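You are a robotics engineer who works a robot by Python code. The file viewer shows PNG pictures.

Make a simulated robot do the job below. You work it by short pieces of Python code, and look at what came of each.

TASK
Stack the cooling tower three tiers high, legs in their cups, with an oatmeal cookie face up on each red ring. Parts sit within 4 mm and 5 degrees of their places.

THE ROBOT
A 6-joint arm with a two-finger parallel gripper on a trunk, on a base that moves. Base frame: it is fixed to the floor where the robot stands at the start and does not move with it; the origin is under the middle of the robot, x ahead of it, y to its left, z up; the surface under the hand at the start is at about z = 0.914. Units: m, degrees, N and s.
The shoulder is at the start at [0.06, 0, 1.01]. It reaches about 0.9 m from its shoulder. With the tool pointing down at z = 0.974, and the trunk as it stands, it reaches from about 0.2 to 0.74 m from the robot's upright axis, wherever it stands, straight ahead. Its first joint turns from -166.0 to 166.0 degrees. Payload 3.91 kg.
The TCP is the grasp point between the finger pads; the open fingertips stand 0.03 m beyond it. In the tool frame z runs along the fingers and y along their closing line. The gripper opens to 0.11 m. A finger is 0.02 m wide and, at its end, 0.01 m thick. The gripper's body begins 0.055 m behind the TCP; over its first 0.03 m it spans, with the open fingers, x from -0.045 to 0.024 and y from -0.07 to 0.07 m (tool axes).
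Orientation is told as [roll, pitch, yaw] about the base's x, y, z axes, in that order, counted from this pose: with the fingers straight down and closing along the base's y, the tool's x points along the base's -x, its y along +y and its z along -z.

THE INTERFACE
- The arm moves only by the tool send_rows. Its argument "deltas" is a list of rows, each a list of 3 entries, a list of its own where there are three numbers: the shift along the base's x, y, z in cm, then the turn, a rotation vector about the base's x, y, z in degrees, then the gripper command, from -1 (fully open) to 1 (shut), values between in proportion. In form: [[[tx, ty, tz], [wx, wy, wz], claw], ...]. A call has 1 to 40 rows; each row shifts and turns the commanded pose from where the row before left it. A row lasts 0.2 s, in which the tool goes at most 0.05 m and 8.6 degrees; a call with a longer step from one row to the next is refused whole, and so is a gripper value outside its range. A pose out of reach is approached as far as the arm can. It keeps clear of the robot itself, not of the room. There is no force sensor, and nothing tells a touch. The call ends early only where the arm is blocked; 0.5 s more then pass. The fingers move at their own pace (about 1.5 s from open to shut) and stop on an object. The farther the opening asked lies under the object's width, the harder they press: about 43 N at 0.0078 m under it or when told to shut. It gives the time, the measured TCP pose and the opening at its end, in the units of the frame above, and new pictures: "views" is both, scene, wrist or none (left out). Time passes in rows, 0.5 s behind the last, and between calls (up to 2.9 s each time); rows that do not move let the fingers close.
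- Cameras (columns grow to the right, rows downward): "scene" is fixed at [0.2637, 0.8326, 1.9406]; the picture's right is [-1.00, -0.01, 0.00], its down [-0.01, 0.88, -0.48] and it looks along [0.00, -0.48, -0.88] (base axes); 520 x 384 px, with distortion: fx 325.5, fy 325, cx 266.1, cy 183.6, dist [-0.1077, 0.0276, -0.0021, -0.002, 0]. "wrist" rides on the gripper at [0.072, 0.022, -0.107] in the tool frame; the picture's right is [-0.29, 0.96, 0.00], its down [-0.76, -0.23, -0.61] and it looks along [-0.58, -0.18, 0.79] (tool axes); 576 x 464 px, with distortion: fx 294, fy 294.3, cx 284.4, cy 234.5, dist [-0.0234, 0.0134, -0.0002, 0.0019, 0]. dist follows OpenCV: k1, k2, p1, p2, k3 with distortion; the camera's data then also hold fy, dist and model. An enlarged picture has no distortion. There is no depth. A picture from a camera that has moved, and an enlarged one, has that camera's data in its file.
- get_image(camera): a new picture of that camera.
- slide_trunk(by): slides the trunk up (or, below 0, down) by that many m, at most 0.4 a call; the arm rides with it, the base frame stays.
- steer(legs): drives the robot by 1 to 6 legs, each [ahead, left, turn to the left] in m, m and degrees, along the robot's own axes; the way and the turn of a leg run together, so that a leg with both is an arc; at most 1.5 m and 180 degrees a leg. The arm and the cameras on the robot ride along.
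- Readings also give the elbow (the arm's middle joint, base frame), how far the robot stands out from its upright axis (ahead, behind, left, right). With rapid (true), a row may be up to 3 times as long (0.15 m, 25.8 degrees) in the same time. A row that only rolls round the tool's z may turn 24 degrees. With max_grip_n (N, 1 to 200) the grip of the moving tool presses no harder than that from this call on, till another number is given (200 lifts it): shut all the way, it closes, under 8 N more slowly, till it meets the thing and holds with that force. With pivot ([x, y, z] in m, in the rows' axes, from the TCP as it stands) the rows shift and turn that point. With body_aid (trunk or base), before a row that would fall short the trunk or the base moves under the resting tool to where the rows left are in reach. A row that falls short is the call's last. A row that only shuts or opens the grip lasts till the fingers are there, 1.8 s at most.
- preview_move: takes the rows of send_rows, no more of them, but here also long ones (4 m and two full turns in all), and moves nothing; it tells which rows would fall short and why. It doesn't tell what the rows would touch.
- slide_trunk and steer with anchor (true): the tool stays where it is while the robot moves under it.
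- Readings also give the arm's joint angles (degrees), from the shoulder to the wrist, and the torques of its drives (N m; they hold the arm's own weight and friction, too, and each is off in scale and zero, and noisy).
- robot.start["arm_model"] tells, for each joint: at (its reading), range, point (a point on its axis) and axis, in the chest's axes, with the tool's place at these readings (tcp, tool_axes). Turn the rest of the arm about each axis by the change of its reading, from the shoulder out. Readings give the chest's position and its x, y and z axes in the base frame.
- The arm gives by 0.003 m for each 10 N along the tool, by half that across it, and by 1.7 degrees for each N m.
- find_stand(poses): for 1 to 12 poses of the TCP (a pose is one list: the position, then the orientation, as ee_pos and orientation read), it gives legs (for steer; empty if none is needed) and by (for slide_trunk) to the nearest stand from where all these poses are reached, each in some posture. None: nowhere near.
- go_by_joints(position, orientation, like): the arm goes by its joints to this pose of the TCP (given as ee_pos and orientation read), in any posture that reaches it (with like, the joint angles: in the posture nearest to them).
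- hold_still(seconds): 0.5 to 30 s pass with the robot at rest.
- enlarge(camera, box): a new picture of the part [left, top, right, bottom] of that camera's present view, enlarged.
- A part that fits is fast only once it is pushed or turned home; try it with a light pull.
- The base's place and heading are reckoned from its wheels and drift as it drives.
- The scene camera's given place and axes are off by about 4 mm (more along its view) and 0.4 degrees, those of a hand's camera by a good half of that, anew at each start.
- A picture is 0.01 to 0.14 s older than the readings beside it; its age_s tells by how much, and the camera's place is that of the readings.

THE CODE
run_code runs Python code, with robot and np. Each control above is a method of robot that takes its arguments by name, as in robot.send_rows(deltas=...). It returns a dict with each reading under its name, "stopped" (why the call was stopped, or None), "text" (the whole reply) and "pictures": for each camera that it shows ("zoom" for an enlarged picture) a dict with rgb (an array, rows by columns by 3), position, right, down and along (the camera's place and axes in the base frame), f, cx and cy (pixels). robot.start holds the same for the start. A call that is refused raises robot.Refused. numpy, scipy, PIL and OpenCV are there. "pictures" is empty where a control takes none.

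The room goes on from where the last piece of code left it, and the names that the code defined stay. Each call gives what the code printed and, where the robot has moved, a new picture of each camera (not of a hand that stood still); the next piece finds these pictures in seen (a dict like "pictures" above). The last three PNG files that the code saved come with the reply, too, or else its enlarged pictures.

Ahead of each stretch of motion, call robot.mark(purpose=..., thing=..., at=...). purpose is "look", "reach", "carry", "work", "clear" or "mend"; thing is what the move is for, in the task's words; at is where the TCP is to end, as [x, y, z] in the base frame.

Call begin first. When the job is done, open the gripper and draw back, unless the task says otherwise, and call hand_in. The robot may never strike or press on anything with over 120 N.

Request:
begin()

```text
The code runs in /workdir/runs/start0.
t: 0.0
ee_pos: [0.1601, 0.2838, 1.1825]
orientation: [0.0, 0.0, 0.0]
finger_gap: 0.11
joint angles: [-70.4, -1.1, 0.0, 83.5, 0.0, 97.6, 70.4]
joint torques: [0.29, -5.29, -0.32, -7.44, -0.02, 0.02, 0.15]
elbow: [0.0486, -0.0332, 1.3752]
trunk travel left (down, up): [-0.45, 0.14]
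robot x, y, heading: [-0.0009, -0.0002, 0.2]
stands out: [0.296, 0.296, 0.354, 0.296]
chest position: [-0.0, 0.001, 1.0109]
chest axes: [[1.0, 0.0, 0.0002], [0.0, 1.0, -0.0008], [-0.0002, 0.0008, 1.0]]
at 0 s; pictures: scene, wrist
```

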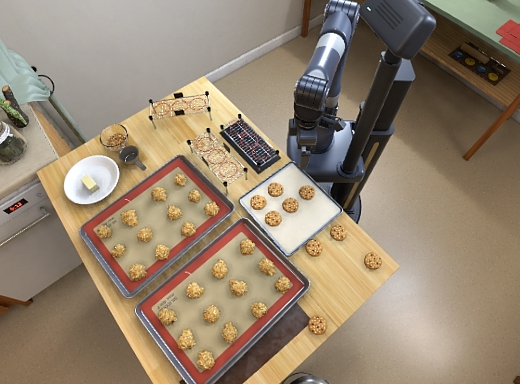

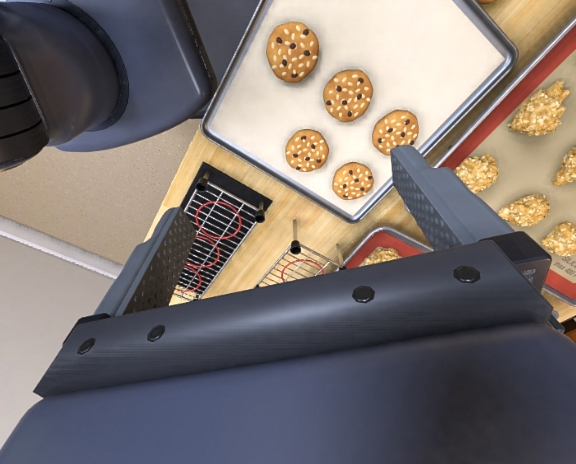

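```python
import cv2, json
from PIL import Image
print(robot.start.keys())
print(robot.start['arm_model'])
for k,v in robot.start['pictures'].items():
    print(k,{a:b for a,b in v.items() if a!='rgb'})
def save(p,name):
    Image.fromarray(p['rgb']).save(name)
r=robot.enlarge(camera='scene',box=[135,75,295,205]); print(r['text']); z1=r['pictures']['zoom']; print({a:b for a,b in z1.items() if a!='rgb'}, z1['rgb'].shape)
r=robot.enlarge(camera='scene',box=[230,150,410,350]); z2=r['pictures']['zoom']
r=robot.enlarge(camera='wrist',box=[150,140,360,310]); z3=r['pictures']['zoom']
```

```text
dict_keys(['stopped', 'text', 't', 'ee_pos', 'orientation', 'finger_gap', 'joint angles', 'joint torques', 'elbow', 'trunk travel left (down, up)', 'robot x, y, heading', 'stands out', 'chest position', 'chest axes', 'pictures', 'arm_model'])
{'at': [-70.39, -1.1, 0.0, 83.5, 0.0, 97.61, 70.39], 'range': [[-164.0, 164.0], [-84.0, 118.0], [0.0, 0.0], [2.0, 152.0], [-164.0, 164.0], [-115.0, 115.0], [-172.0, 172.0]], 'point': [[0.0601, -0.0007, -0.1655], [0.0602, -0.0008, 0.0002], [0.0595, -0.0029, 0.1093], [0.0478, -0.036, 0.3635], [0.0849, 0.0682, 0.3481], [0.1609, 0.2815, 0.3785], [0.1609, 0.2815, 0.3085]], 'axis': [[-0.0002, 0.0008, -1.0], [-0.942, 0.3356, 0.0004], [0.0, 0.0, 0.0], [-0.942, 0.3356, 0.0004], [0.3327, 0.9336, 0.1331], [-0.942, 0.3356, 0.0004], [-0.0001, 0.0008, -1.0]], 'slides': [False, False, False, False, False, False, False], 'tcp': [0.1609, 0.2816, 0.1735], 'tool_axes': [[-1.0, 0.0, 0.0001], [0.0, 1.0, 0.0008], [-0.0001, 0.0008, -1.0]]}
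scene {'position': array([0.2637, 0.8326, 1.9406]), 'right': array([-1.  , -0.01,  0.  ]), 'down': array([-0.0087,  0.8763, -0.4817]), 'along': array([ 0.0048, -0.4816, -0.8764]), 'f': 325.5, 'cx': 266.1, 'cy': 183.6, 'fy': 325.0, 'dist': array([-0.1077,  0.0276, -0.0021, -0.002 ,  0.    ]), 'model': 'radial', 'age_s': 0.078}
wrist {'position': array([0.0889, 0.3047, 1.2883]), 'right': array([ 0.2916,  0.9566, -0.0015]), 'down': array([ 0.7592, -0.2305,  0.6086]), 'along': array([ 0.5819, -0.1786, -0.7935]), 'f': 294.0, 'cx': 284.4, 'cy': 234.5, 'fy': 294.3, 'dist': array([-0.0234,  0.0134, -0.0002,  0.0019,  0.    ]), 'model': 'radial', 'age_s': 0.027}
2.89 times; it has an f, cx and cy of its own
{'position': array([0.2637, 0.8326, 1.9406]), 'right': array([-1.  , -0.01,  0.  ]), 'down': array([-0.0087,  0.8763, -0.4817]), 'along': array([ 0.0048, -0.4816, -0.8764]), 'f': 940.5, 'cx': 411.6, 'cy': 321.8, 'age_s': 0.078} (385, 520, 3)
at 0 s; pictures: 002_zoom.png, 003_zoom.png, 004_zoom.png
```

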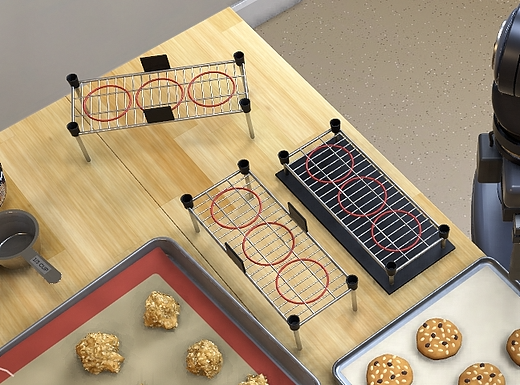

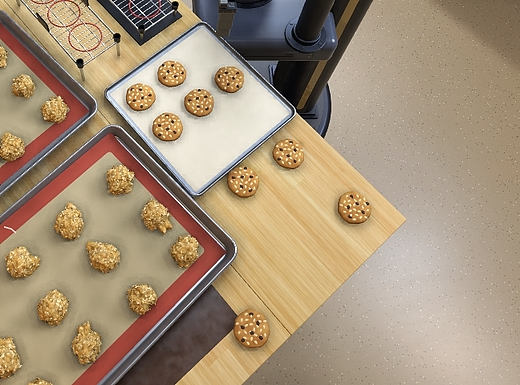

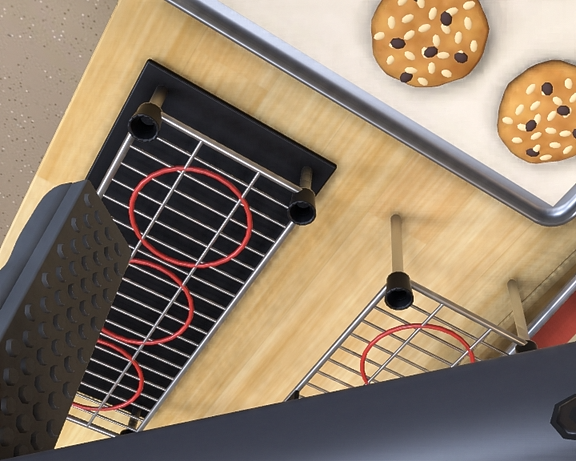

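```python
def zoom(cam,box,name=None,scale=2):
    r=robot.enlarge(camera=cam,box=box); z=r['pictures']['zoom']
    if name:
        im=Image.fromarray(z['rgb']); im=im.resize((int(im.width*scale),int(im.height*scale)),Image.BICUBIC); im.save(name)
    return z
zA=zoom('scene',[210,108,290,178],'a.png')
zB=zoom('scene',[175,120,260,200],'b.png')
zC=zoom('scene',[140,80,220,140],'c.png')
for z in (zA,zB,zC): print(z['f'],z['cx'],z['cy'],z['rgb'].shape)
```

```text
1775.3 348.2 415.6 (385, 520, 3)
1550.0 493.3 306.0 (385, 520, 3)
2011.9 801.1 655.5 (385, 520, 3)
at 0 s; pictures: a.png, b.png, c.png
```

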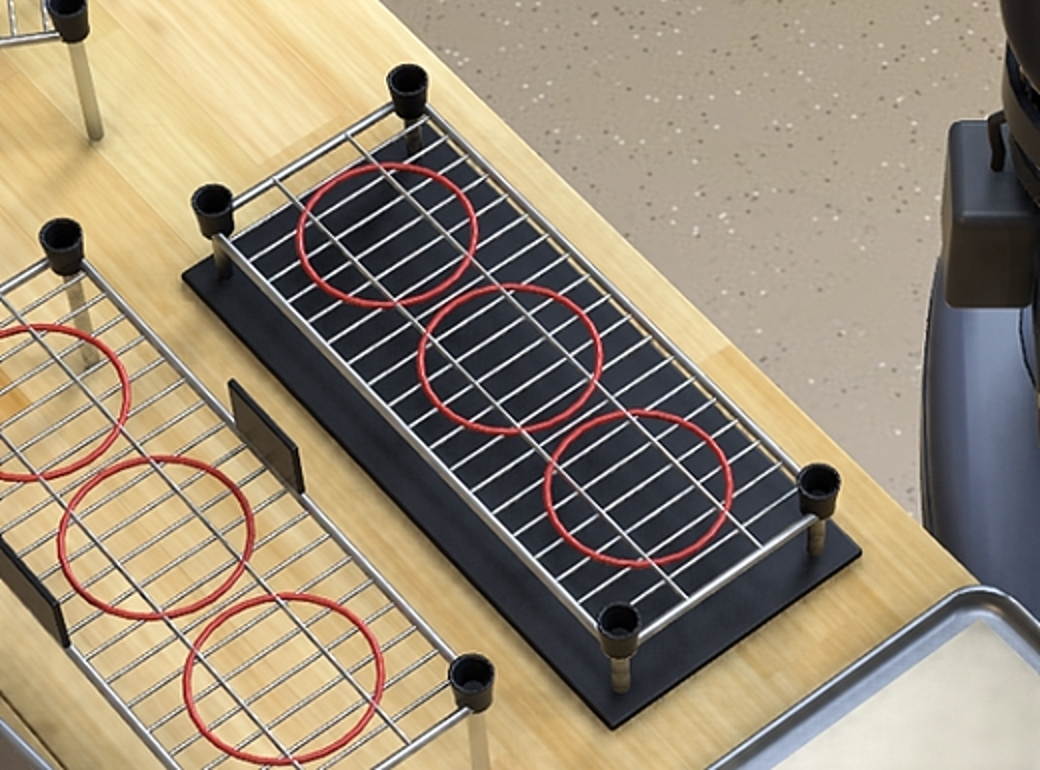

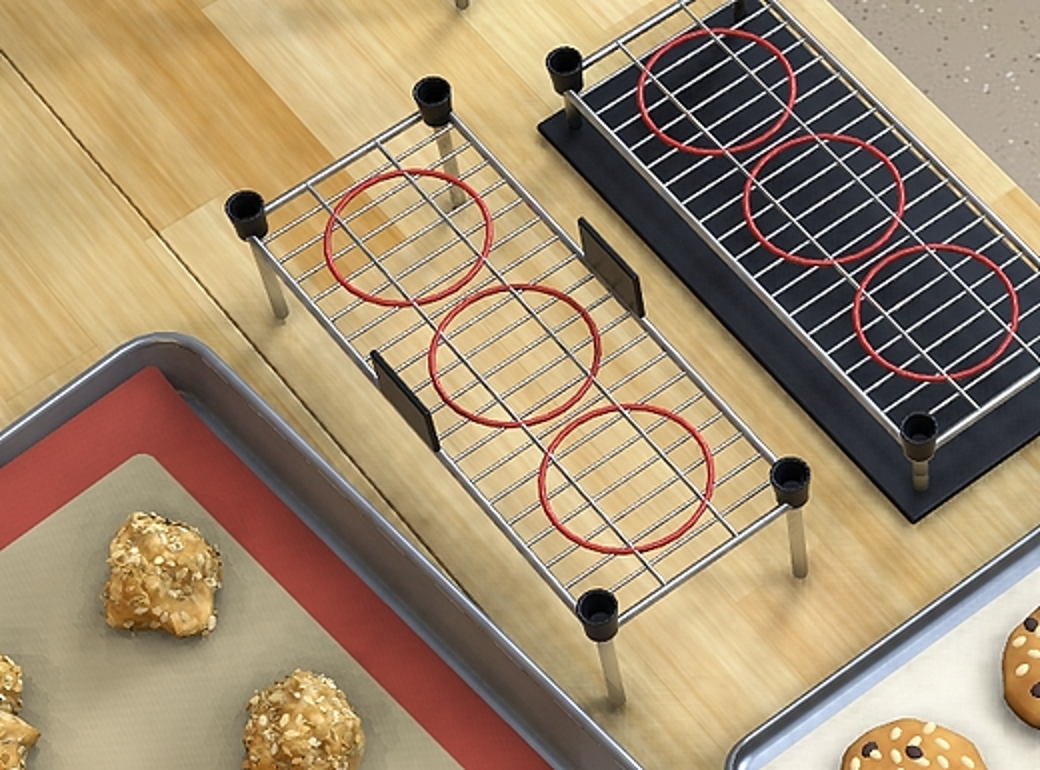

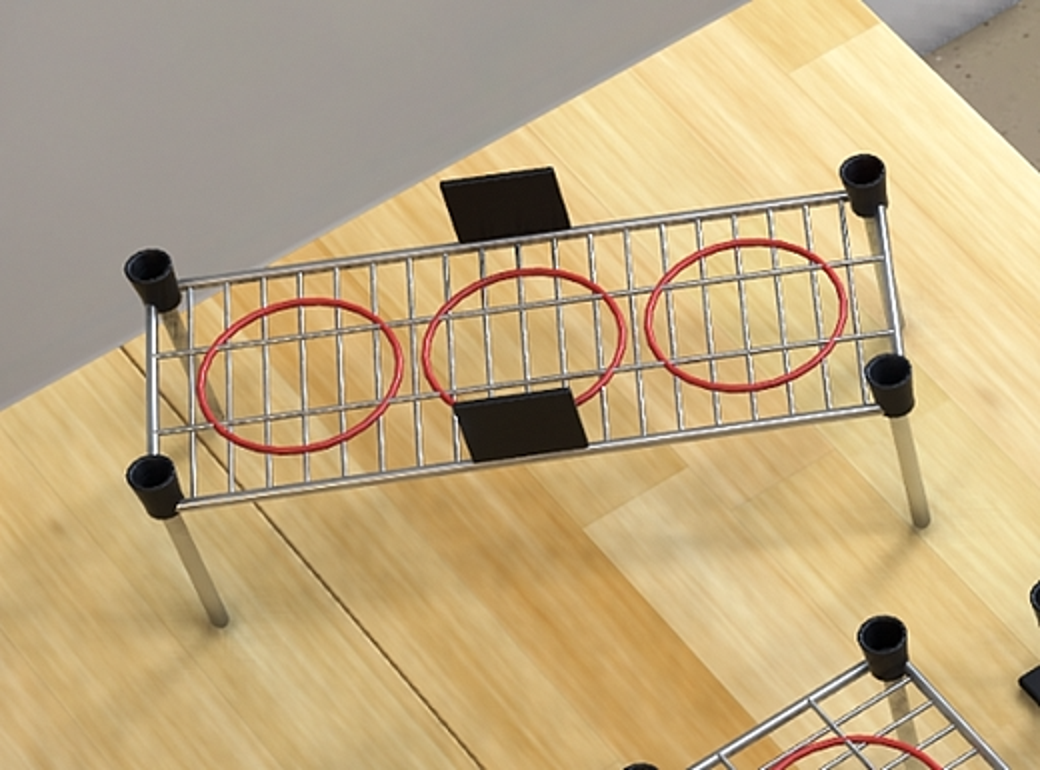

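```python
zD=zoom('scene',[238,170,325,235],'a.png')
zE=zoom('scene',[298,215,390,283],'b.png')
zF=zoom('scene',[278,295,358,355],'c.png')
```

```text
at 0 s; pictures: a.png, b.png, c.png
```

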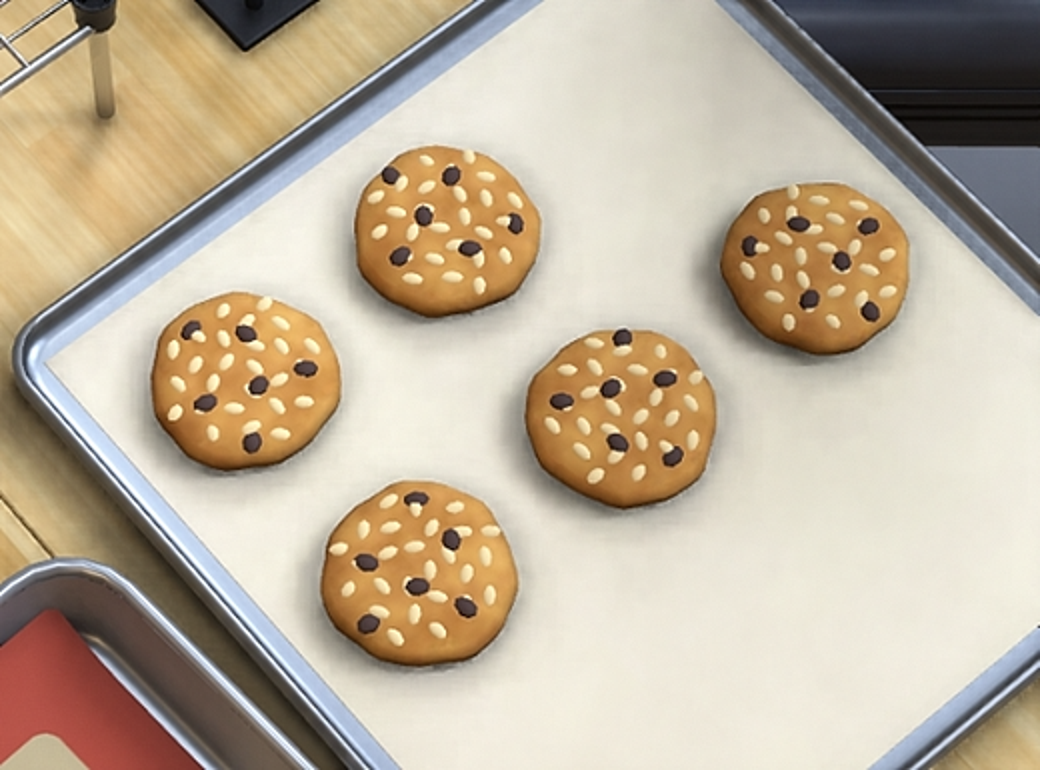

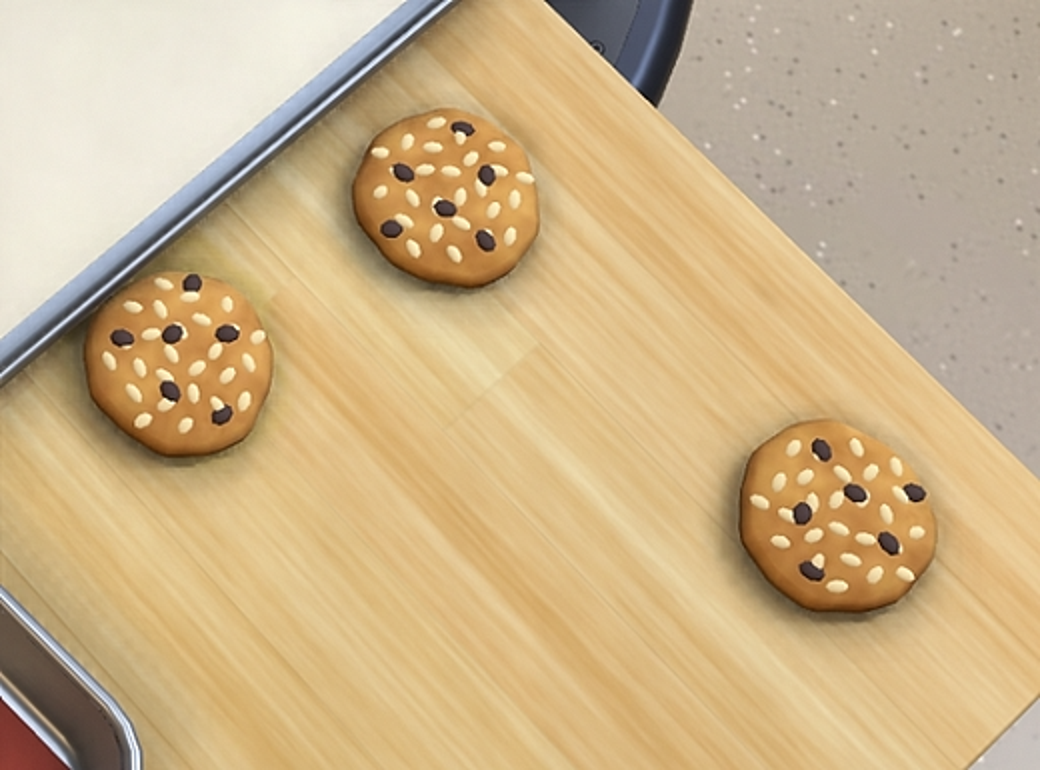

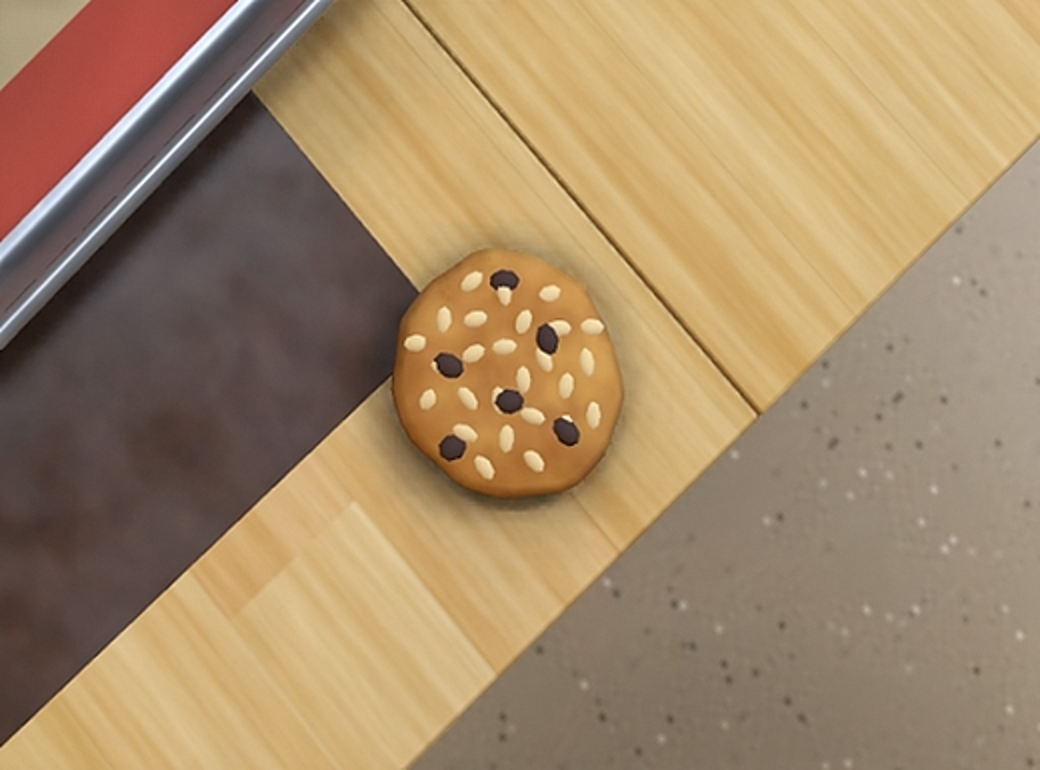

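```python
from scipy.spatial.transform import Rotation as Rot
from scipy.optimize import least_squares
np.set_printoptions(precision=4,suppress=True,linewidth=160)
def camR(p):
    R=np.array([p['right'],p['down'],p['along']],float).T
    U,S,Vt=np.linalg.svd(R); return U@Vt
def ray(p,u,v):
    if 'dist' in p and p['dist'] is not None:
        K=np.array([[p['f'],0,p['cx']],[0,p.get('fy',p['f']),p['cy']],[0,0,1]])
        x,y=cv2.undistortPointsIter(np.array([[[u,v]]],float),K,np.array(p['dist'],float),None,None,(3,50,1e-9))[0,0]
    else:
        x=(u-p['cx'])/p['f']; y=(v-p['cy'])/p['f']
    d=camR(p)@np.array([x,y,1.]); return np.array(p['position'],float),d/np.linalg.norm(d)
def onz(p,u,v,z):
    o,d=ray(p,u,v); return o+d*(z-o[2])/d[2]
def proj(p,X):
    X=np.atleast_2d(X); c=(X-np.array(p['position']))@camR(p)
    x=c[:,0]/c[:,2]; y=c[:,1]/c[:,2]
    if 'dist' in p and p['dist'] is not None:
        k1,k2,p1,p2,k3=p['dist']; r2=x*x+y*y; f=1+k1*r2+k2*r2*r2+k3*r2**3
        x,y=x*f+2*p1*x*y+p2*(r2+2*x*x), y*f+p1*(r2+2*y*y)+2*p2*x*y
    return np.c_[p['f']*x+p['cx'],p.get('fy',p['f'])*y+p['cy']]
def tri(obs):
    A=np.zeros((3,3));b=np.zeros(3);rs=[]
    for p,u,v in obs:
        o,d=ray(p,u,v); M=np.eye(3)-np.outer(d,d); A+=M;b+=M@o; rs.append((o,M))
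    X=np.linalg.solve(A,b); return X,[round(float(np.linalg.norm(M@(X-o))*1000),1) for o,M in rs]
def h(u,v): return ((u+.5)/2-.5,(v+.5)/2-.5)
T=0.914
print('base plate corners')
for uv in [(182,276),(612,727),(862,553)]: print(onz(zA,*h(*uv),T+.003))
print('leg feet B')
for uv in [(283,318),(459,203),(801,575),(617,704)]: print(onz(zB,*h(*uv),T))
print('leg feet C')
for uv in [(221,624),(922,524)]: print(onz(zC,*h(*uv),T))
print('cookies')
for z,uv in [(zD,(447,230)),(zD,(246,380)),(zD,(420,572)),(zD,(621,417)),(zD,(815,267)),(zE,(446,197)),(zE,(179,363)),(zE,(838,515)),(zF,(508,373))]:
    print(onz(z,*h(*uv),T+.008))
print('tri')
print(tri([(zA,*h(618,619)),(z3,302,208)]))
print(tri([(zA,*h(819,482)),(z3,145,124)]))
print(tri([(zB,*h(790,474)),(z3,399,294)]))
print(tri([(zB,*h(801,575)),(z3,397,216)]))
print(tri([(zA,*h(612,727)),(z3,337,164)]))
print(tri([(zA,*h(862,553)),(z3,149,60)]))
print(tri([(zA,*h(638,488)),(z3,190,217)]))
zG=zoom('wrist',[255,10,435,205],'a.png',2)
zH=zoom('wrist',[175,155,285,245],'b.png',2)
zI=zoom('wrist',[250,205,360,295],'c.png',2)
```

```text
base plate corners
[0.4569 0.0437 0.917 ]
[0.2981 0.2304 0.917 ]
[0.2136 0.1602 0.917 ]
leg feet B
[0.5514 0.1372 0.914 ]
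[0.4864 0.0802 0.914 ]
[0.3403 0.2528 0.914 ]
[0.4066 0.3086 0.914 ]
leg feet C
[0.7158 0.0208 0.914 ]
[ 0.4943 -0.0225  0.914 ]
cookies
[0.2358 0.2963 0.922 ]
[0.2952 0.3468 0.922 ]
[0.244  0.4071 0.922 ]
[0.1851 0.3577 0.922 ]
[0.1259 0.3077 0.922 ]
[0.0269 0.4571 0.922 ]
[0.1113 0.5099 0.922 ]
[-0.0775  0.5534  0.922 ]
[0.1124 0.7464 0.922 ]
tri
(array([0.2967, 0.206 , 0.9488]), [1.7, 1.7])
(array([0.2299, 0.1501, 0.9477]), [1.6, 1.6])
(array([0.3422, 0.2447, 0.9785]), [2.3, 2.3])
(array([0.3425, 0.2459, 0.9073]), [3.1, 3.1])
(array([0.2995, 0.2228, 0.9077]), [2.1, 2.1])
(array([0.2142, 0.1502, 0.9057]), [2.5, 2.5])
(array([0.2915, 0.1441, 0.9367]), [2.9, 2.9])
at 0 s; pictures: a.png, b.png, c.png
```

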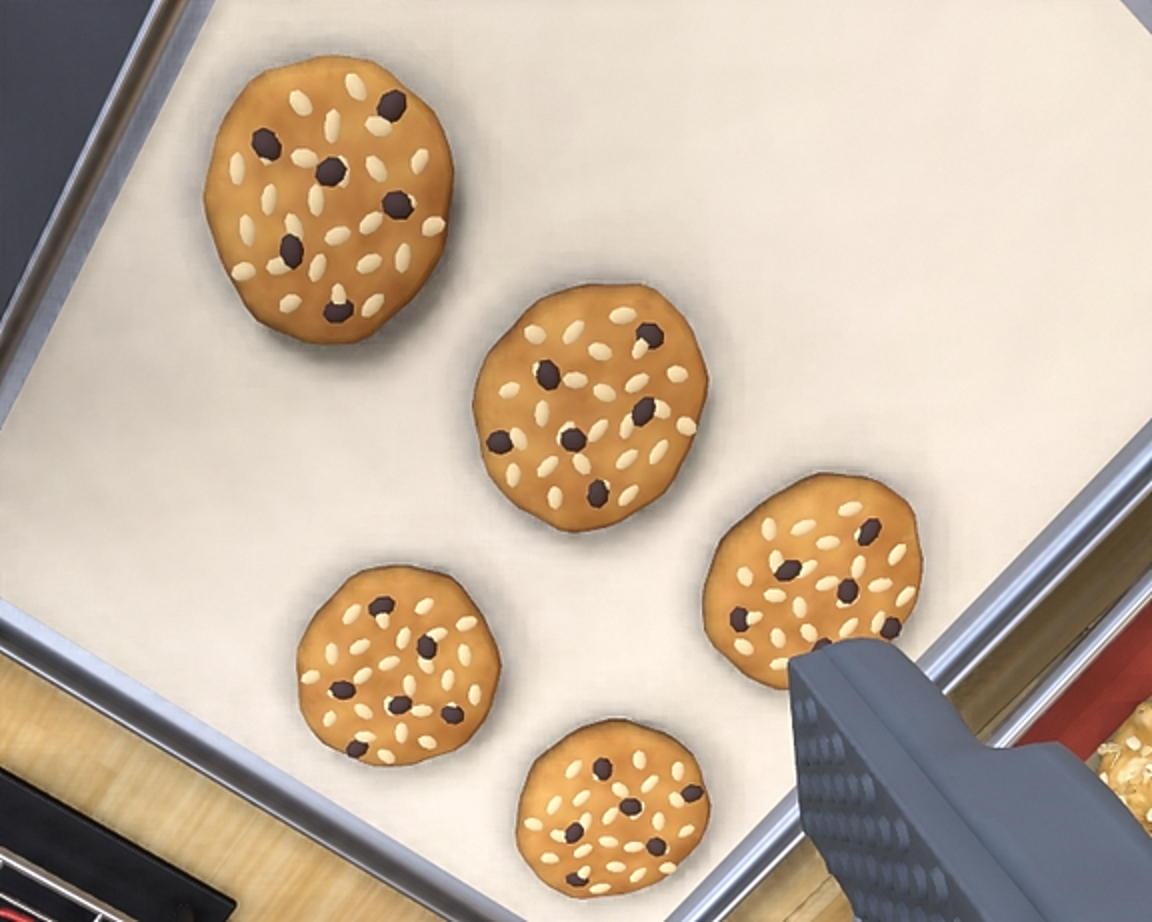

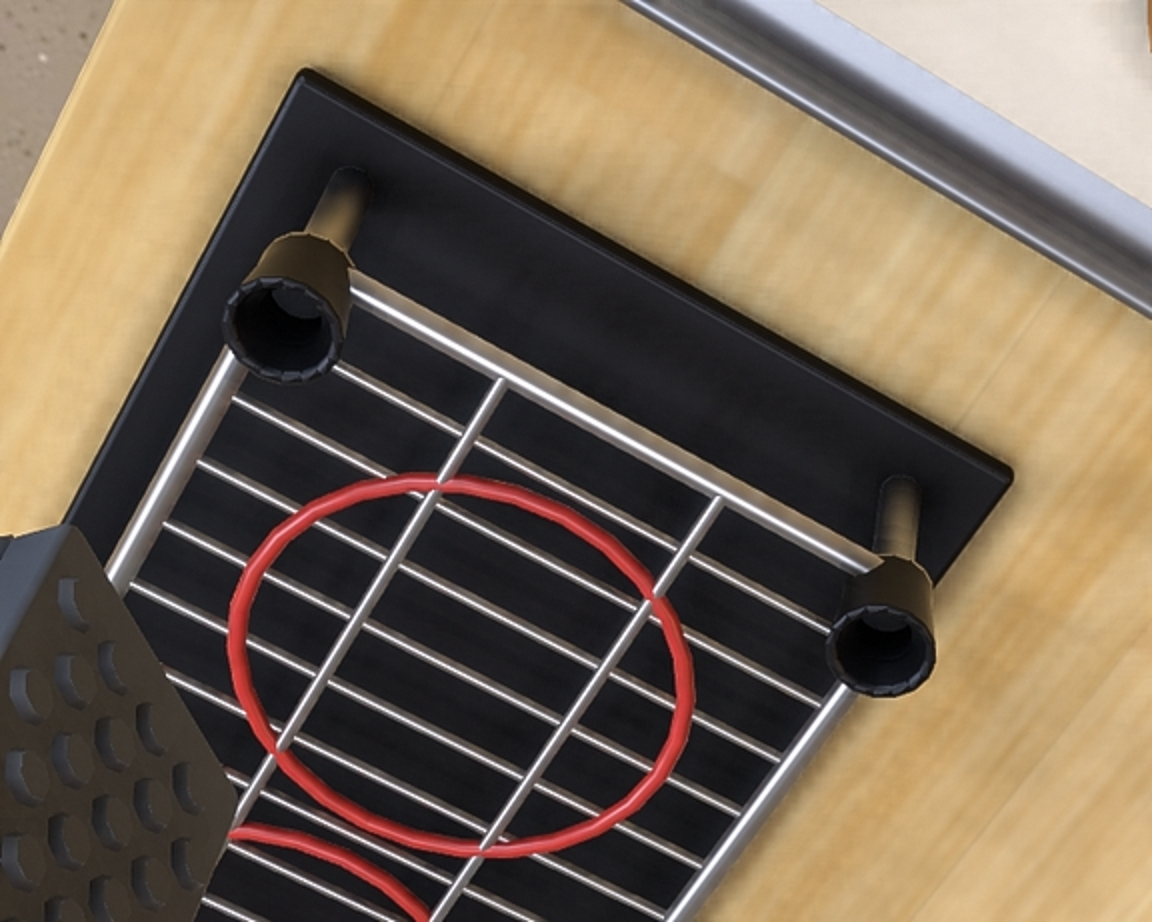

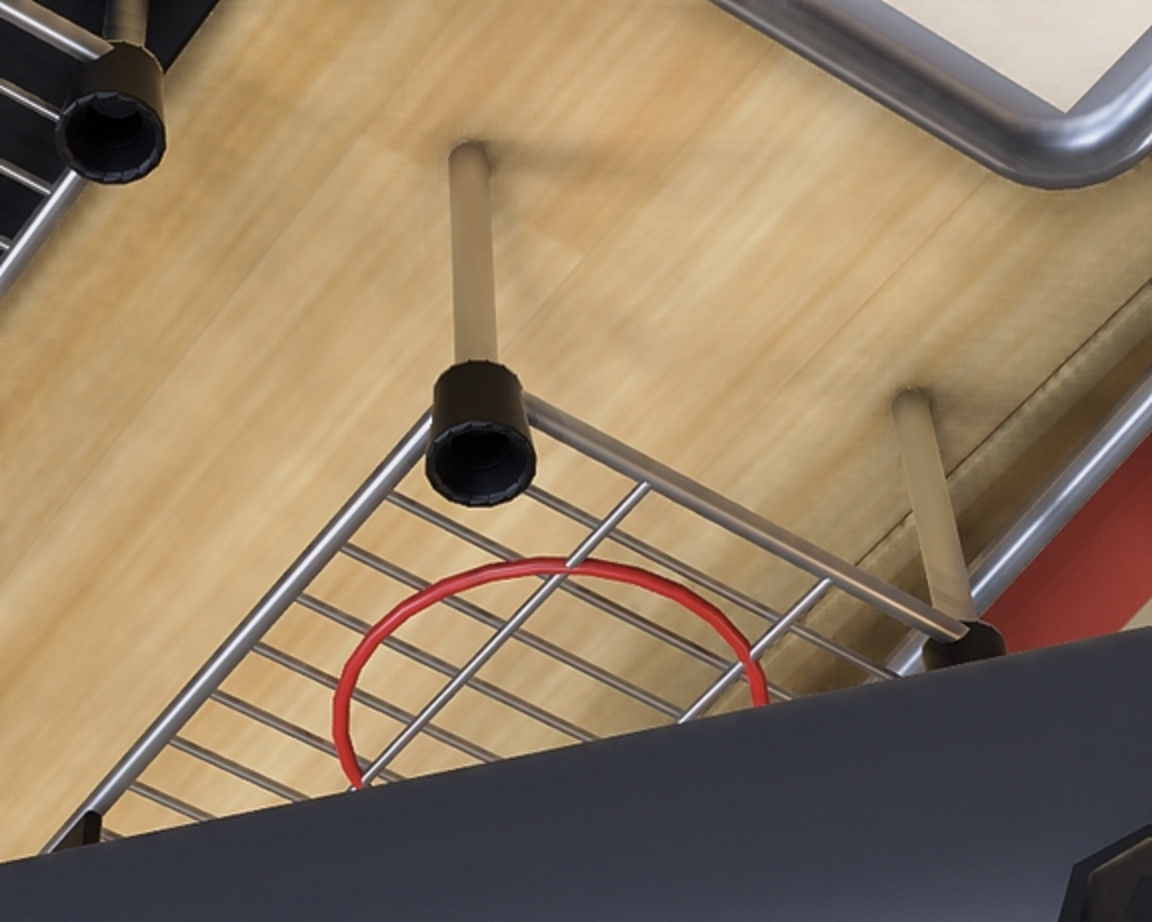

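```python
S0=robot.start
for poses in ([[0.112,0.742,0.945,0,0,60]],[[0.112,0.742,0.945,0,0,60],[0.112,0.742,1.02,0,0,60],[0.61,-0.05,1.0,0,0,11],[0.61,-0.05,1.1,0,0,11],[0.335,0.095,0.97,0,0,-50],[0.335,0.095,1.15,0,0,-50]],
   [[-0.078,0.55,0.945,0,0,40],[0.61,-0.05,1.1,0,0,11],[0.29,0.145,0.97,0,0,-50],[0.126,0.3,0.945,0,0,40]]):
    r=robot.find_stand(poses=poses); print(r['text'])
p0=np.array(S0['ee_pos'])
for tgt,rv in (([0.112,0.742,0.945],[0,0,60]),):
    r=robot.preview_move(deltas=[[list((np.array(tgt)-p0)*100),rv,-1]]); print(r['text'])
zJ=zoom('scene',[270,0,450,230],'a.png',2)
zK=zoom('wrist',[370,130,490,260],'b.png',2)
zL=zoom('wrist',[100,195,220,325],'c.png',2)
```

```text
legs: [[-0.075, 0.3, 0.0]]
by: -0.1
legs: [[0.075, 0.15, 0.0], [0.0, 0.0, 30.0]]
by: 0.0
legs: []
by: 0.1
would fall short: row 1 (row 1: joint 3 at its end (1 is at the shoulder); short by 0.072 m and 8.0 degrees; no clear posture reaches the last pose from here; it does with the base 0.141 m ahead and 0.141 to the left; with body_aid the robot looks for a place from which the rows are in reach)
at 0 s; pictures: scene, wrist, a.png, b.png, c.png
```

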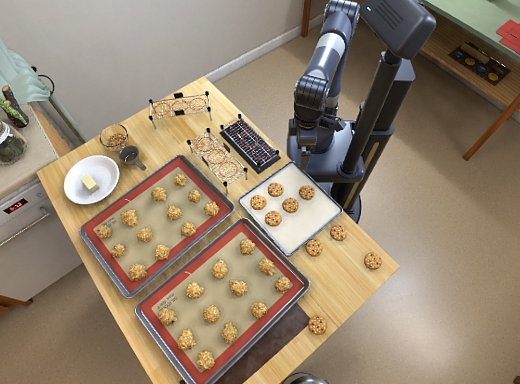

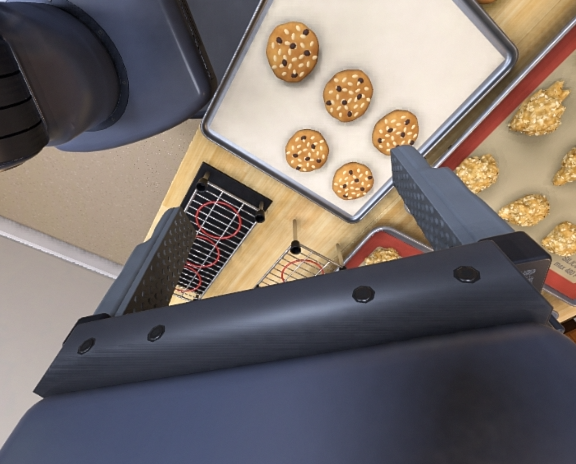

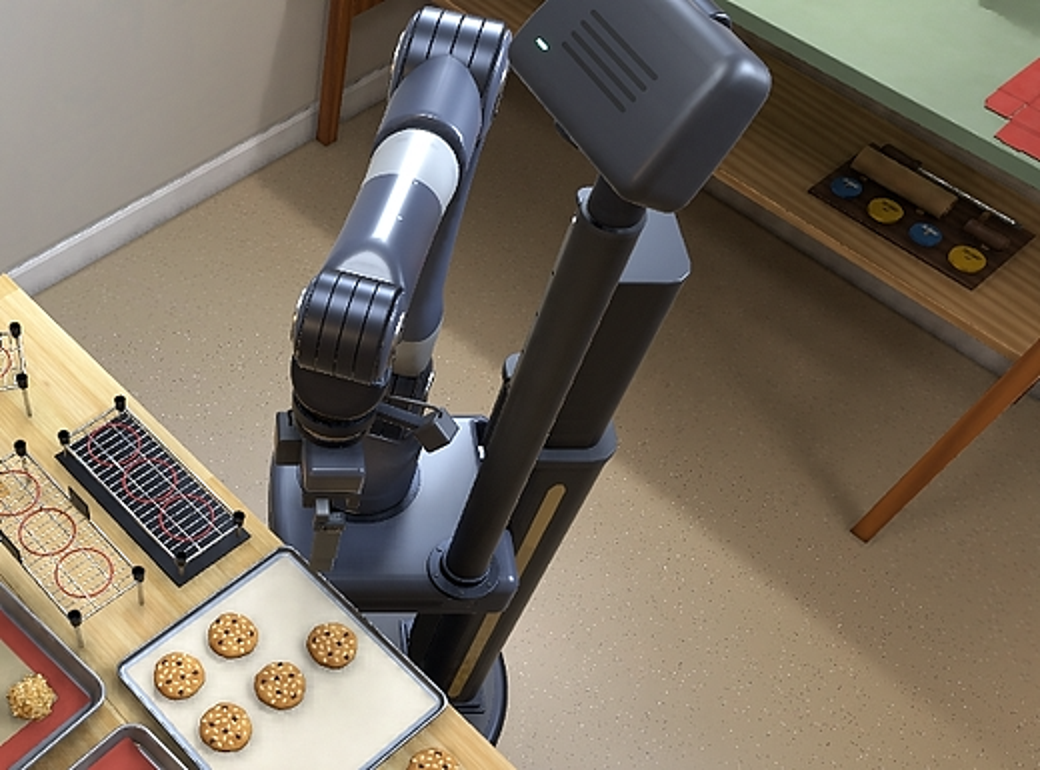

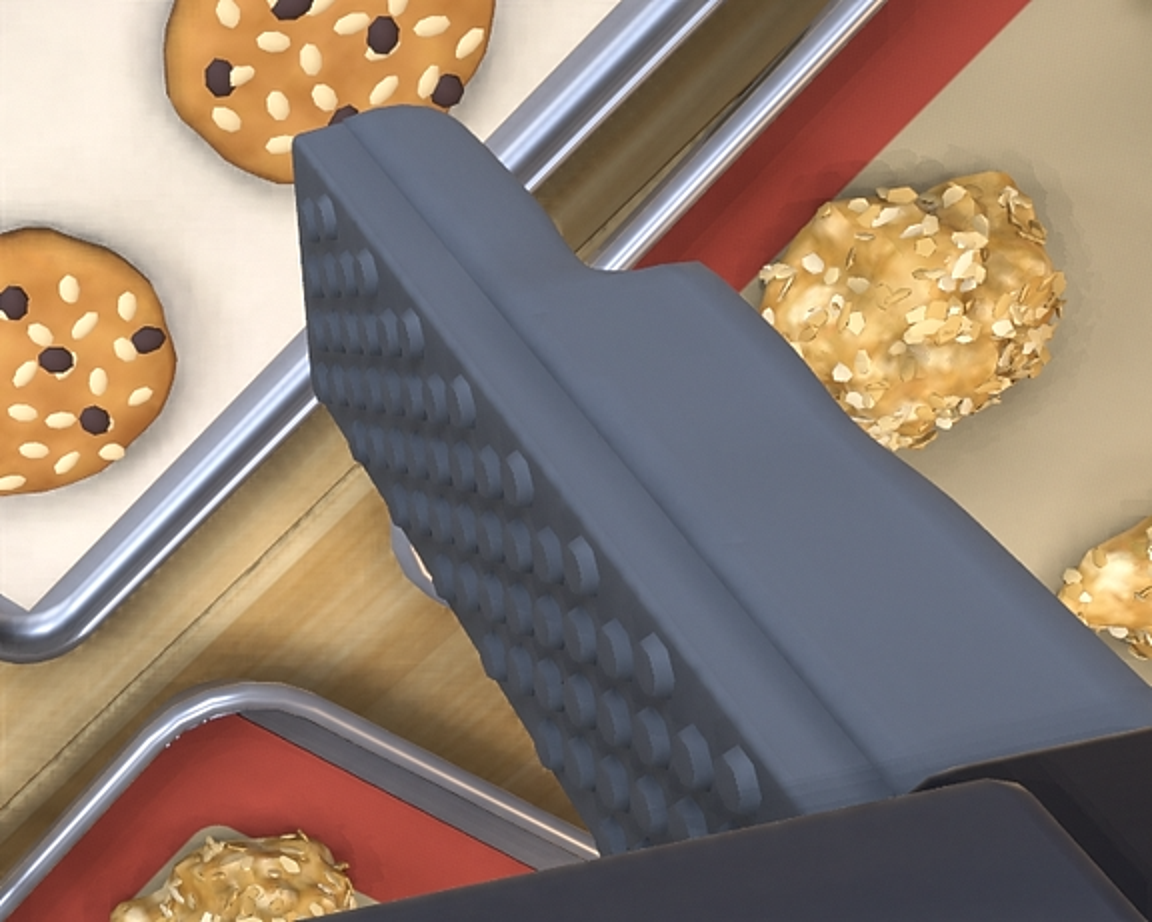

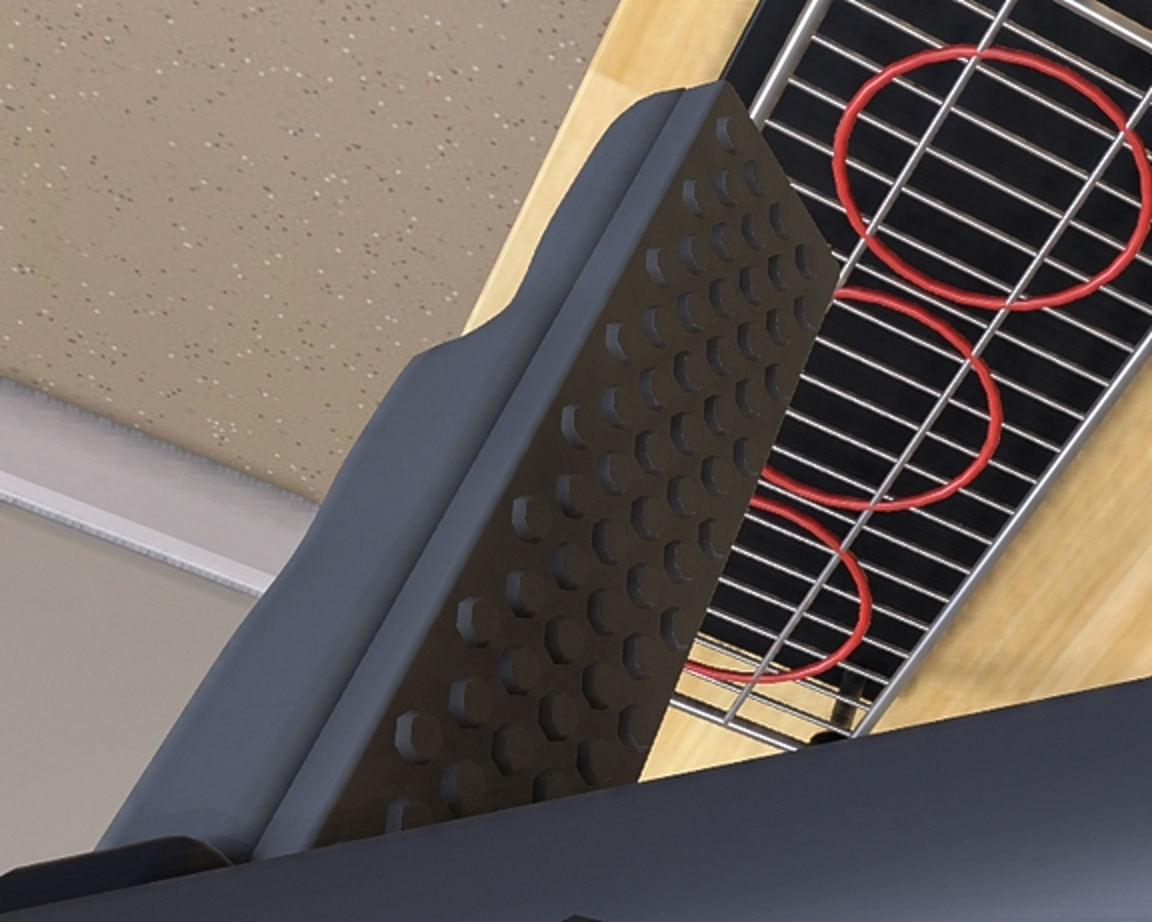

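```python
R0=np.diag([-1.,1,-1])
def toolR(o): return Rot.from_euler('xyz',o,degrees=True).as_matrix()@R0
def pose(r): return np.array(r['ee_pos'],float),toolR(r['orientation'])
pe,Re=pose(S0)
w=S0['pictures']['wrist']
print('cam in tool',Re.T@(w['position']-pe)); print(Re.T@camR(w))
print(zK['position'],w['position'])
for z,uv,y in ((zK,(294,140),.055),(zK,(316,398),.055),(zL,(724,80),-.055),(zL,(838,262),-.055)):
    o,d=ray(z,*h(*uv)); o=Re.T@(o-pe); d=Re.T@d
    print(o+d*(y-o[1])/d[1], o+d*(0.03-o[2])/d[2])
# raisins
pairs=[((842,261),(330,171)),((869,226),(265,144)),((871,312),(392,104)),((809,299),(398,205)),((798,224),(290,251)),((750,246),(338,311)),
((611,387),(573,439)),((623,337),(499,442)),((665,379),(548,374)),((672,456),(650,335)),((617,442),(644,411)),((561,401),(598,493)),
((423,216),(399,705)),((390,175),(357,748)),((451,175),(343,690)),((516,223),(381,606)),((469,248),(428,647)),((401,257),(453,714)),
((258,385),(630,806)),((306,369),(603,769)),((252,442),(692,793)),((206,403),(657,846)),((246,333),(574,832)),((191,329),(577,879)),
((418,586),(847,591)),((466,607),(869,531)),((451,539),(789,570)),((416,498),(738,619)),((369,624),(891,628))]
for a,b in pairs: print(tri([(zD,*h(*a)),(zG,*h(*b))]))
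```

```text
cam in tool [ 0.0712  0.0209 -0.1058]
[[-0.2916 -0.7592 -0.5818]
 [ 0.9565 -0.2305 -0.1786]
 [ 0.0015 -0.6086  0.7934]]
[0.0889 0.3047 1.2883] [0.0889 0.3047 1.2883]
[0.003  0.055  0.0361] [0.0059 0.0535 0.03  ]
[-0.0184  0.055   0.0363] [-0.0145  0.0535  0.03  ]
[ 0.0094 -0.055   0.0244] [ 0.0067 -0.0582  0.03  ]
[-0.0086 -0.055   0.0248] [-0.0117 -0.058   0.03  ]
(array([0.1186, 0.3041, 0.9201]), [1.3, 1.3])
(array([0.1096, 0.2915, 0.9189]), [1.2, 1.2])
(array([0.1107, 0.3205, 0.9189]), [1.3, 1.3])
(array([0.1292, 0.3172, 0.9207]), [1.4, 1.4])
(array([0.131 , 0.2909, 0.919 ]), [1.3, 1.3])
(array([0.146 , 0.2984, 0.919 ]), [1.6, 1.6])
(array([0.1895, 0.3469, 0.9222]), [2.0, 2.0])
(array([0.1854, 0.3293, 0.92  ]), [2.0, 2.0])
(array([0.1734, 0.3437, 0.9211]), [1.9, 1.9])
(array([0.1721, 0.3686, 0.9209]), [1.9, 1.9])
(array([0.1882, 0.3647, 0.9222]), [2.0, 2.0])
(array([0.2043, 0.351 , 0.9213]), [2.1, 2.1])
(array([0.2448, 0.2889, 0.9208]), [2.5, 2.5])
(array([0.2546, 0.2741, 0.9194]), [2.4, 2.4])
(array([0.2361, 0.275 , 0.921 ]), [2.3, 2.3])
(array([0.2167, 0.2909, 0.92  ]), [2.3, 2.3])
(array([0.2309, 0.3003, 0.9215]), [2.2, 2.2])
(array([0.2515, 0.3029, 0.921 ]), [2.7, 2.7])
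(array([0.2936, 0.3462, 0.9224]), [2.9, 2.9])
(array([0.2797, 0.3406, 0.922 ]), [3.0, 3.0])
(array([0.2952, 0.3642, 0.9215]), [2.9, 2.9])
(array([0.3089, 0.3521, 0.9226]), [3.1, 3.1])
(array([0.2975, 0.3291, 0.9223]), [2.9, 2.9])
(array([0.3139, 0.3274, 0.9216]), [3.0, 3.0])
(array([0.247 , 0.4101, 0.9231]), [2.9, 2.9])
(array([0.2331, 0.4164, 0.9226]), [2.7, 2.7])
(array([0.2372, 0.3957, 0.9232]), [2.5, 2.5])
(array([0.2472, 0.3821, 0.9214]), [2.6, 2.6])
(array([0.261 , 0.4213, 0.922 ]), [3.0, 3.0])
at 0 s; pictures: none, as the robot has not moved
```

```python
from scipy.interpolate import CubicSpline
CMD={'p':np.array(S0['ee_pos'],float),'yaw':0.0,'claw':-1.0}
LOG=[]
def claw(g): return float(np.clip(1-2*g/0.11,-1,1))
def blend(pts,rad):
    pts=[np.array(p,float) for p in pts]; out=[pts[0]]
    for i in range(1,len(pts)-1):
        a,b,c=pts[i-1],pts[i],pts[i+1]
        la,lc=np.linalg.norm(b-a),np.linalg.norm(c-b)
        ra=min(rad,la*(0.6 if i==1 else 0.5)); rc=min(rad,lc*(0.6 if i==len(pts)-2 else 0.5))
        s=b+(a-b)/la*ra; e=b+(c-b)/lc*rc
        for t in np.linspace(0,1,20): out.append((1-t)**2*s+2*t*(1-t)*b+t*t*e)
    out.append(pts[-1]); return np.array(out)
def plan(way,yaw=None,gap=None,v=0.04,rad=0.05,turn=(0,1),gapspan=(0,1),nmin=2,acc=0.012):
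    P=blend([CMD['p']]+list(way),rad)
    s=np.r_[0,np.cumsum(np.linalg.norm(np.diff(P,axis=0),axis=1))]; L=s[-1]
    dy=0 if yaw is None else yaw-CMD['yaw']
    for n in range(nmin,80):
        k=np.arange(n); w=np.minimum(np.minimum((k+0.7)*acc,(n-k-0.4)*acc),v)
        if w.sum()<L: continue
        u=np.r_[0,np.cumsum(w)]/w.sum()
        f=np.clip((u-turn[0])/(turn[1]-turn[0]),0,1)
        if np.abs(np.diff(f)*dy).max()<=8.3: break
    Q=np.c_[[np.interp(u*L,s,P[:,i]) for i in range(3)]].T
    c0=CMD['claw']; c1=c0 if gap is None else claw(gap)
    g=np.clip((u-gapspan[0])/(gapspan[1]-gapspan[0]),0,1)
    rows=[[[float(x) for x in (Q[i+1]-Q[i])*100],[0.,0.,float((f[i+1]-f[i])*dy)],float(c1 if g[i+1]>0 else c0)] for i in range(n)]
    return rows
def send(rows,**kw):
    r=robot.send_rows(deltas=rows,**kw)
    CMD['p']=CMD['p']+np.sum([x[0] for x in rows],axis=0)/100; CMD['yaw']+=sum(x[1][2] for x in rows); CMD['claw']=rows[-1][2]
    LOG.append((CMD['p'].copy(),CMD['yaw'],r))
    print('n',len(rows),'t',r['t'],'stop',r['stopped'],'ee',r['ee_pos'],r['orientation'],'gap',r['finger_gap'],'err mm',np.round((np.array(r['ee_pos'])-CMD['p'])*1000,1),'j',r['joint angles'],'tq',r['joint torques'],'chest z',r['chest position'][2])
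    if r['stopped']: print(r['text'])
    return r
def prev(rows):
    r=robot.preview_move(deltas=rows); print(r['text']); return r
tgt=[0.183,0.356,1.02]
rows=plan([tgt],yaw=85,gap=0.076)
prev(rows)
robot.mark(purpose='reach',thing='oatmeal cookie',at=[0.183,0.356,0.946])
r=send(rows,views='wrist')
w=r['pictures']['wrist']; pe,Re=pose(r)
print('cam in tool',Re.T@(w['position']-pe)); print(Re.T@camR(w))
```

```text
every row is in reach
n 14 t 4.0 stop None ee [0.1838, 0.3549, 1.0218] [0.1, 0.2, 84.9] gap 0.076 err mm [ 0.8 -1.1  1.8] j [-70.7, 15.8, 0.0, 94.0, 0.0, 70.4, -14.2] tq [0.44, -10.08, -0.22, -6.32, 0.0, 0.1, 0.05] chest z 1.0109
cam in tool [ 0.0713  0.0212 -0.106 ]
[[-0.2907 -0.76   -0.5812]
 [ 0.9568 -0.2302 -0.1775]
 [ 0.0011 -0.6077  0.7941]]
at 4 s; pictures: scene, wrist
```

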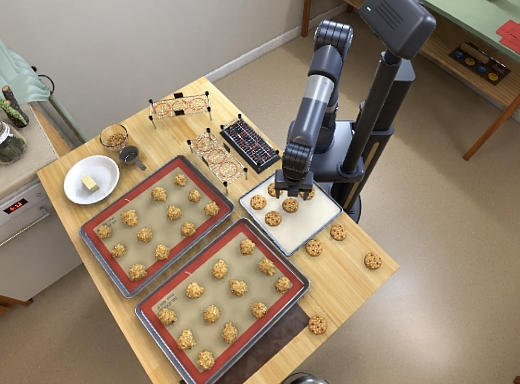

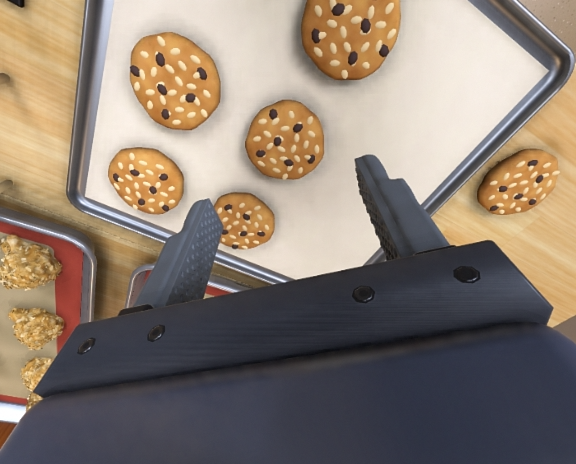

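```python
from scipy import ndimage as ndi
def cookies_in(z,minarea=3000):
    im=cv2.GaussianBlur(z['rgb'],(0,0),0.8).astype(float); R,G,B=im[...,0],im[...,1],im[...,2]
    mx=im.max(2)+1e-6; sat=(mx-im.min(2))/mx
    m=(sat>0.50)&(R>G)&(G>B)&(G/(R+1e-6)<0.74)&(G/(R+1e-6)>0.4)&(R>60)
    return m
def raisins(z,thr=None):
    im=cv2.GaussianBlur(z['rgb'],(0,0),0.7).astype(float); R,G,B=im[...,0],im[...,1],im[...,2]
    m=(R<(thr or 118))&((R-B)<48)&(R>B-8)
    m=ndi.binary_opening(m,iterations=1)
    lab,n=ndi.label(m); out=[]
    for i,sl in enumerate(ndi.find_objects(lab)):
        mm=ndi.binary_fill_holes(lab[sl]==i+1); a=mm.sum()
        if a<15 or a>4000: continue
        if sl[0].start==0 or sl[1].start==0 or sl[0].stop==m.shape[0] or sl[1].stop==m.shape[1]: continue
        yy,xx=np.nonzero(mm); C=np.cov(np.c_[xx,yy].T); ev=np.linalg.eigvalsh(C)
        if ev[0]<=0 or ev[1]/ev[0]>5 or a/(4*np.pi*np.sqrt(ev[0]*ev[1]))<0.9: continue
        out.append((xx.mean()+sl[1].start,yy.mean()+sl[0].start,a))
    return np.array(out)
def show(z,pts=None,name='a.png',scale=2,curves=None,col=(0,255,0)):
    im=cv2.resize(z['rgb'],None,fx=scale,fy=scale,interpolation=cv2.INTER_CUBIC)
    if pts is not None:
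        for i,p in enumerate(pts):
            c=(int(round((p[0]+.5)*scale-.5)),int(round((p[1]+.5)*scale-.5))); cv2.drawMarker(im,c,col,cv2.MARKER_CROSS,8,1)
    if curves is not None:
        for c in curves:
            cv2.polylines(im,[np.clip(np.round(((c+.5)*scale-.5)*16),-1e6,1e6).astype(np.int32)],False,col,1,cv2.LINE_AA,4)
    if name: Image.fromarray(im).save(name)
    return im
V1=[zoom('wrist',b) for b in ([90,15,340,260],[230,0,420,190],[440,120,576,240])]
P1=r
for z in V1: print(len(raisins(z)), z['position'])
show(V1[0],raisins(V1[0]),'a.png'); show(zD,raisins(zD),'b.png'); show(zG,raisins(zG),'c.png')
```

```text
26 [0.1566 0.2861 1.1281]
12 [0.1566 0.2861 1.1281]
6 [0.1566 0.2861 1.1281]
at 4 s; pictures: a.png, b.png, c.png
```

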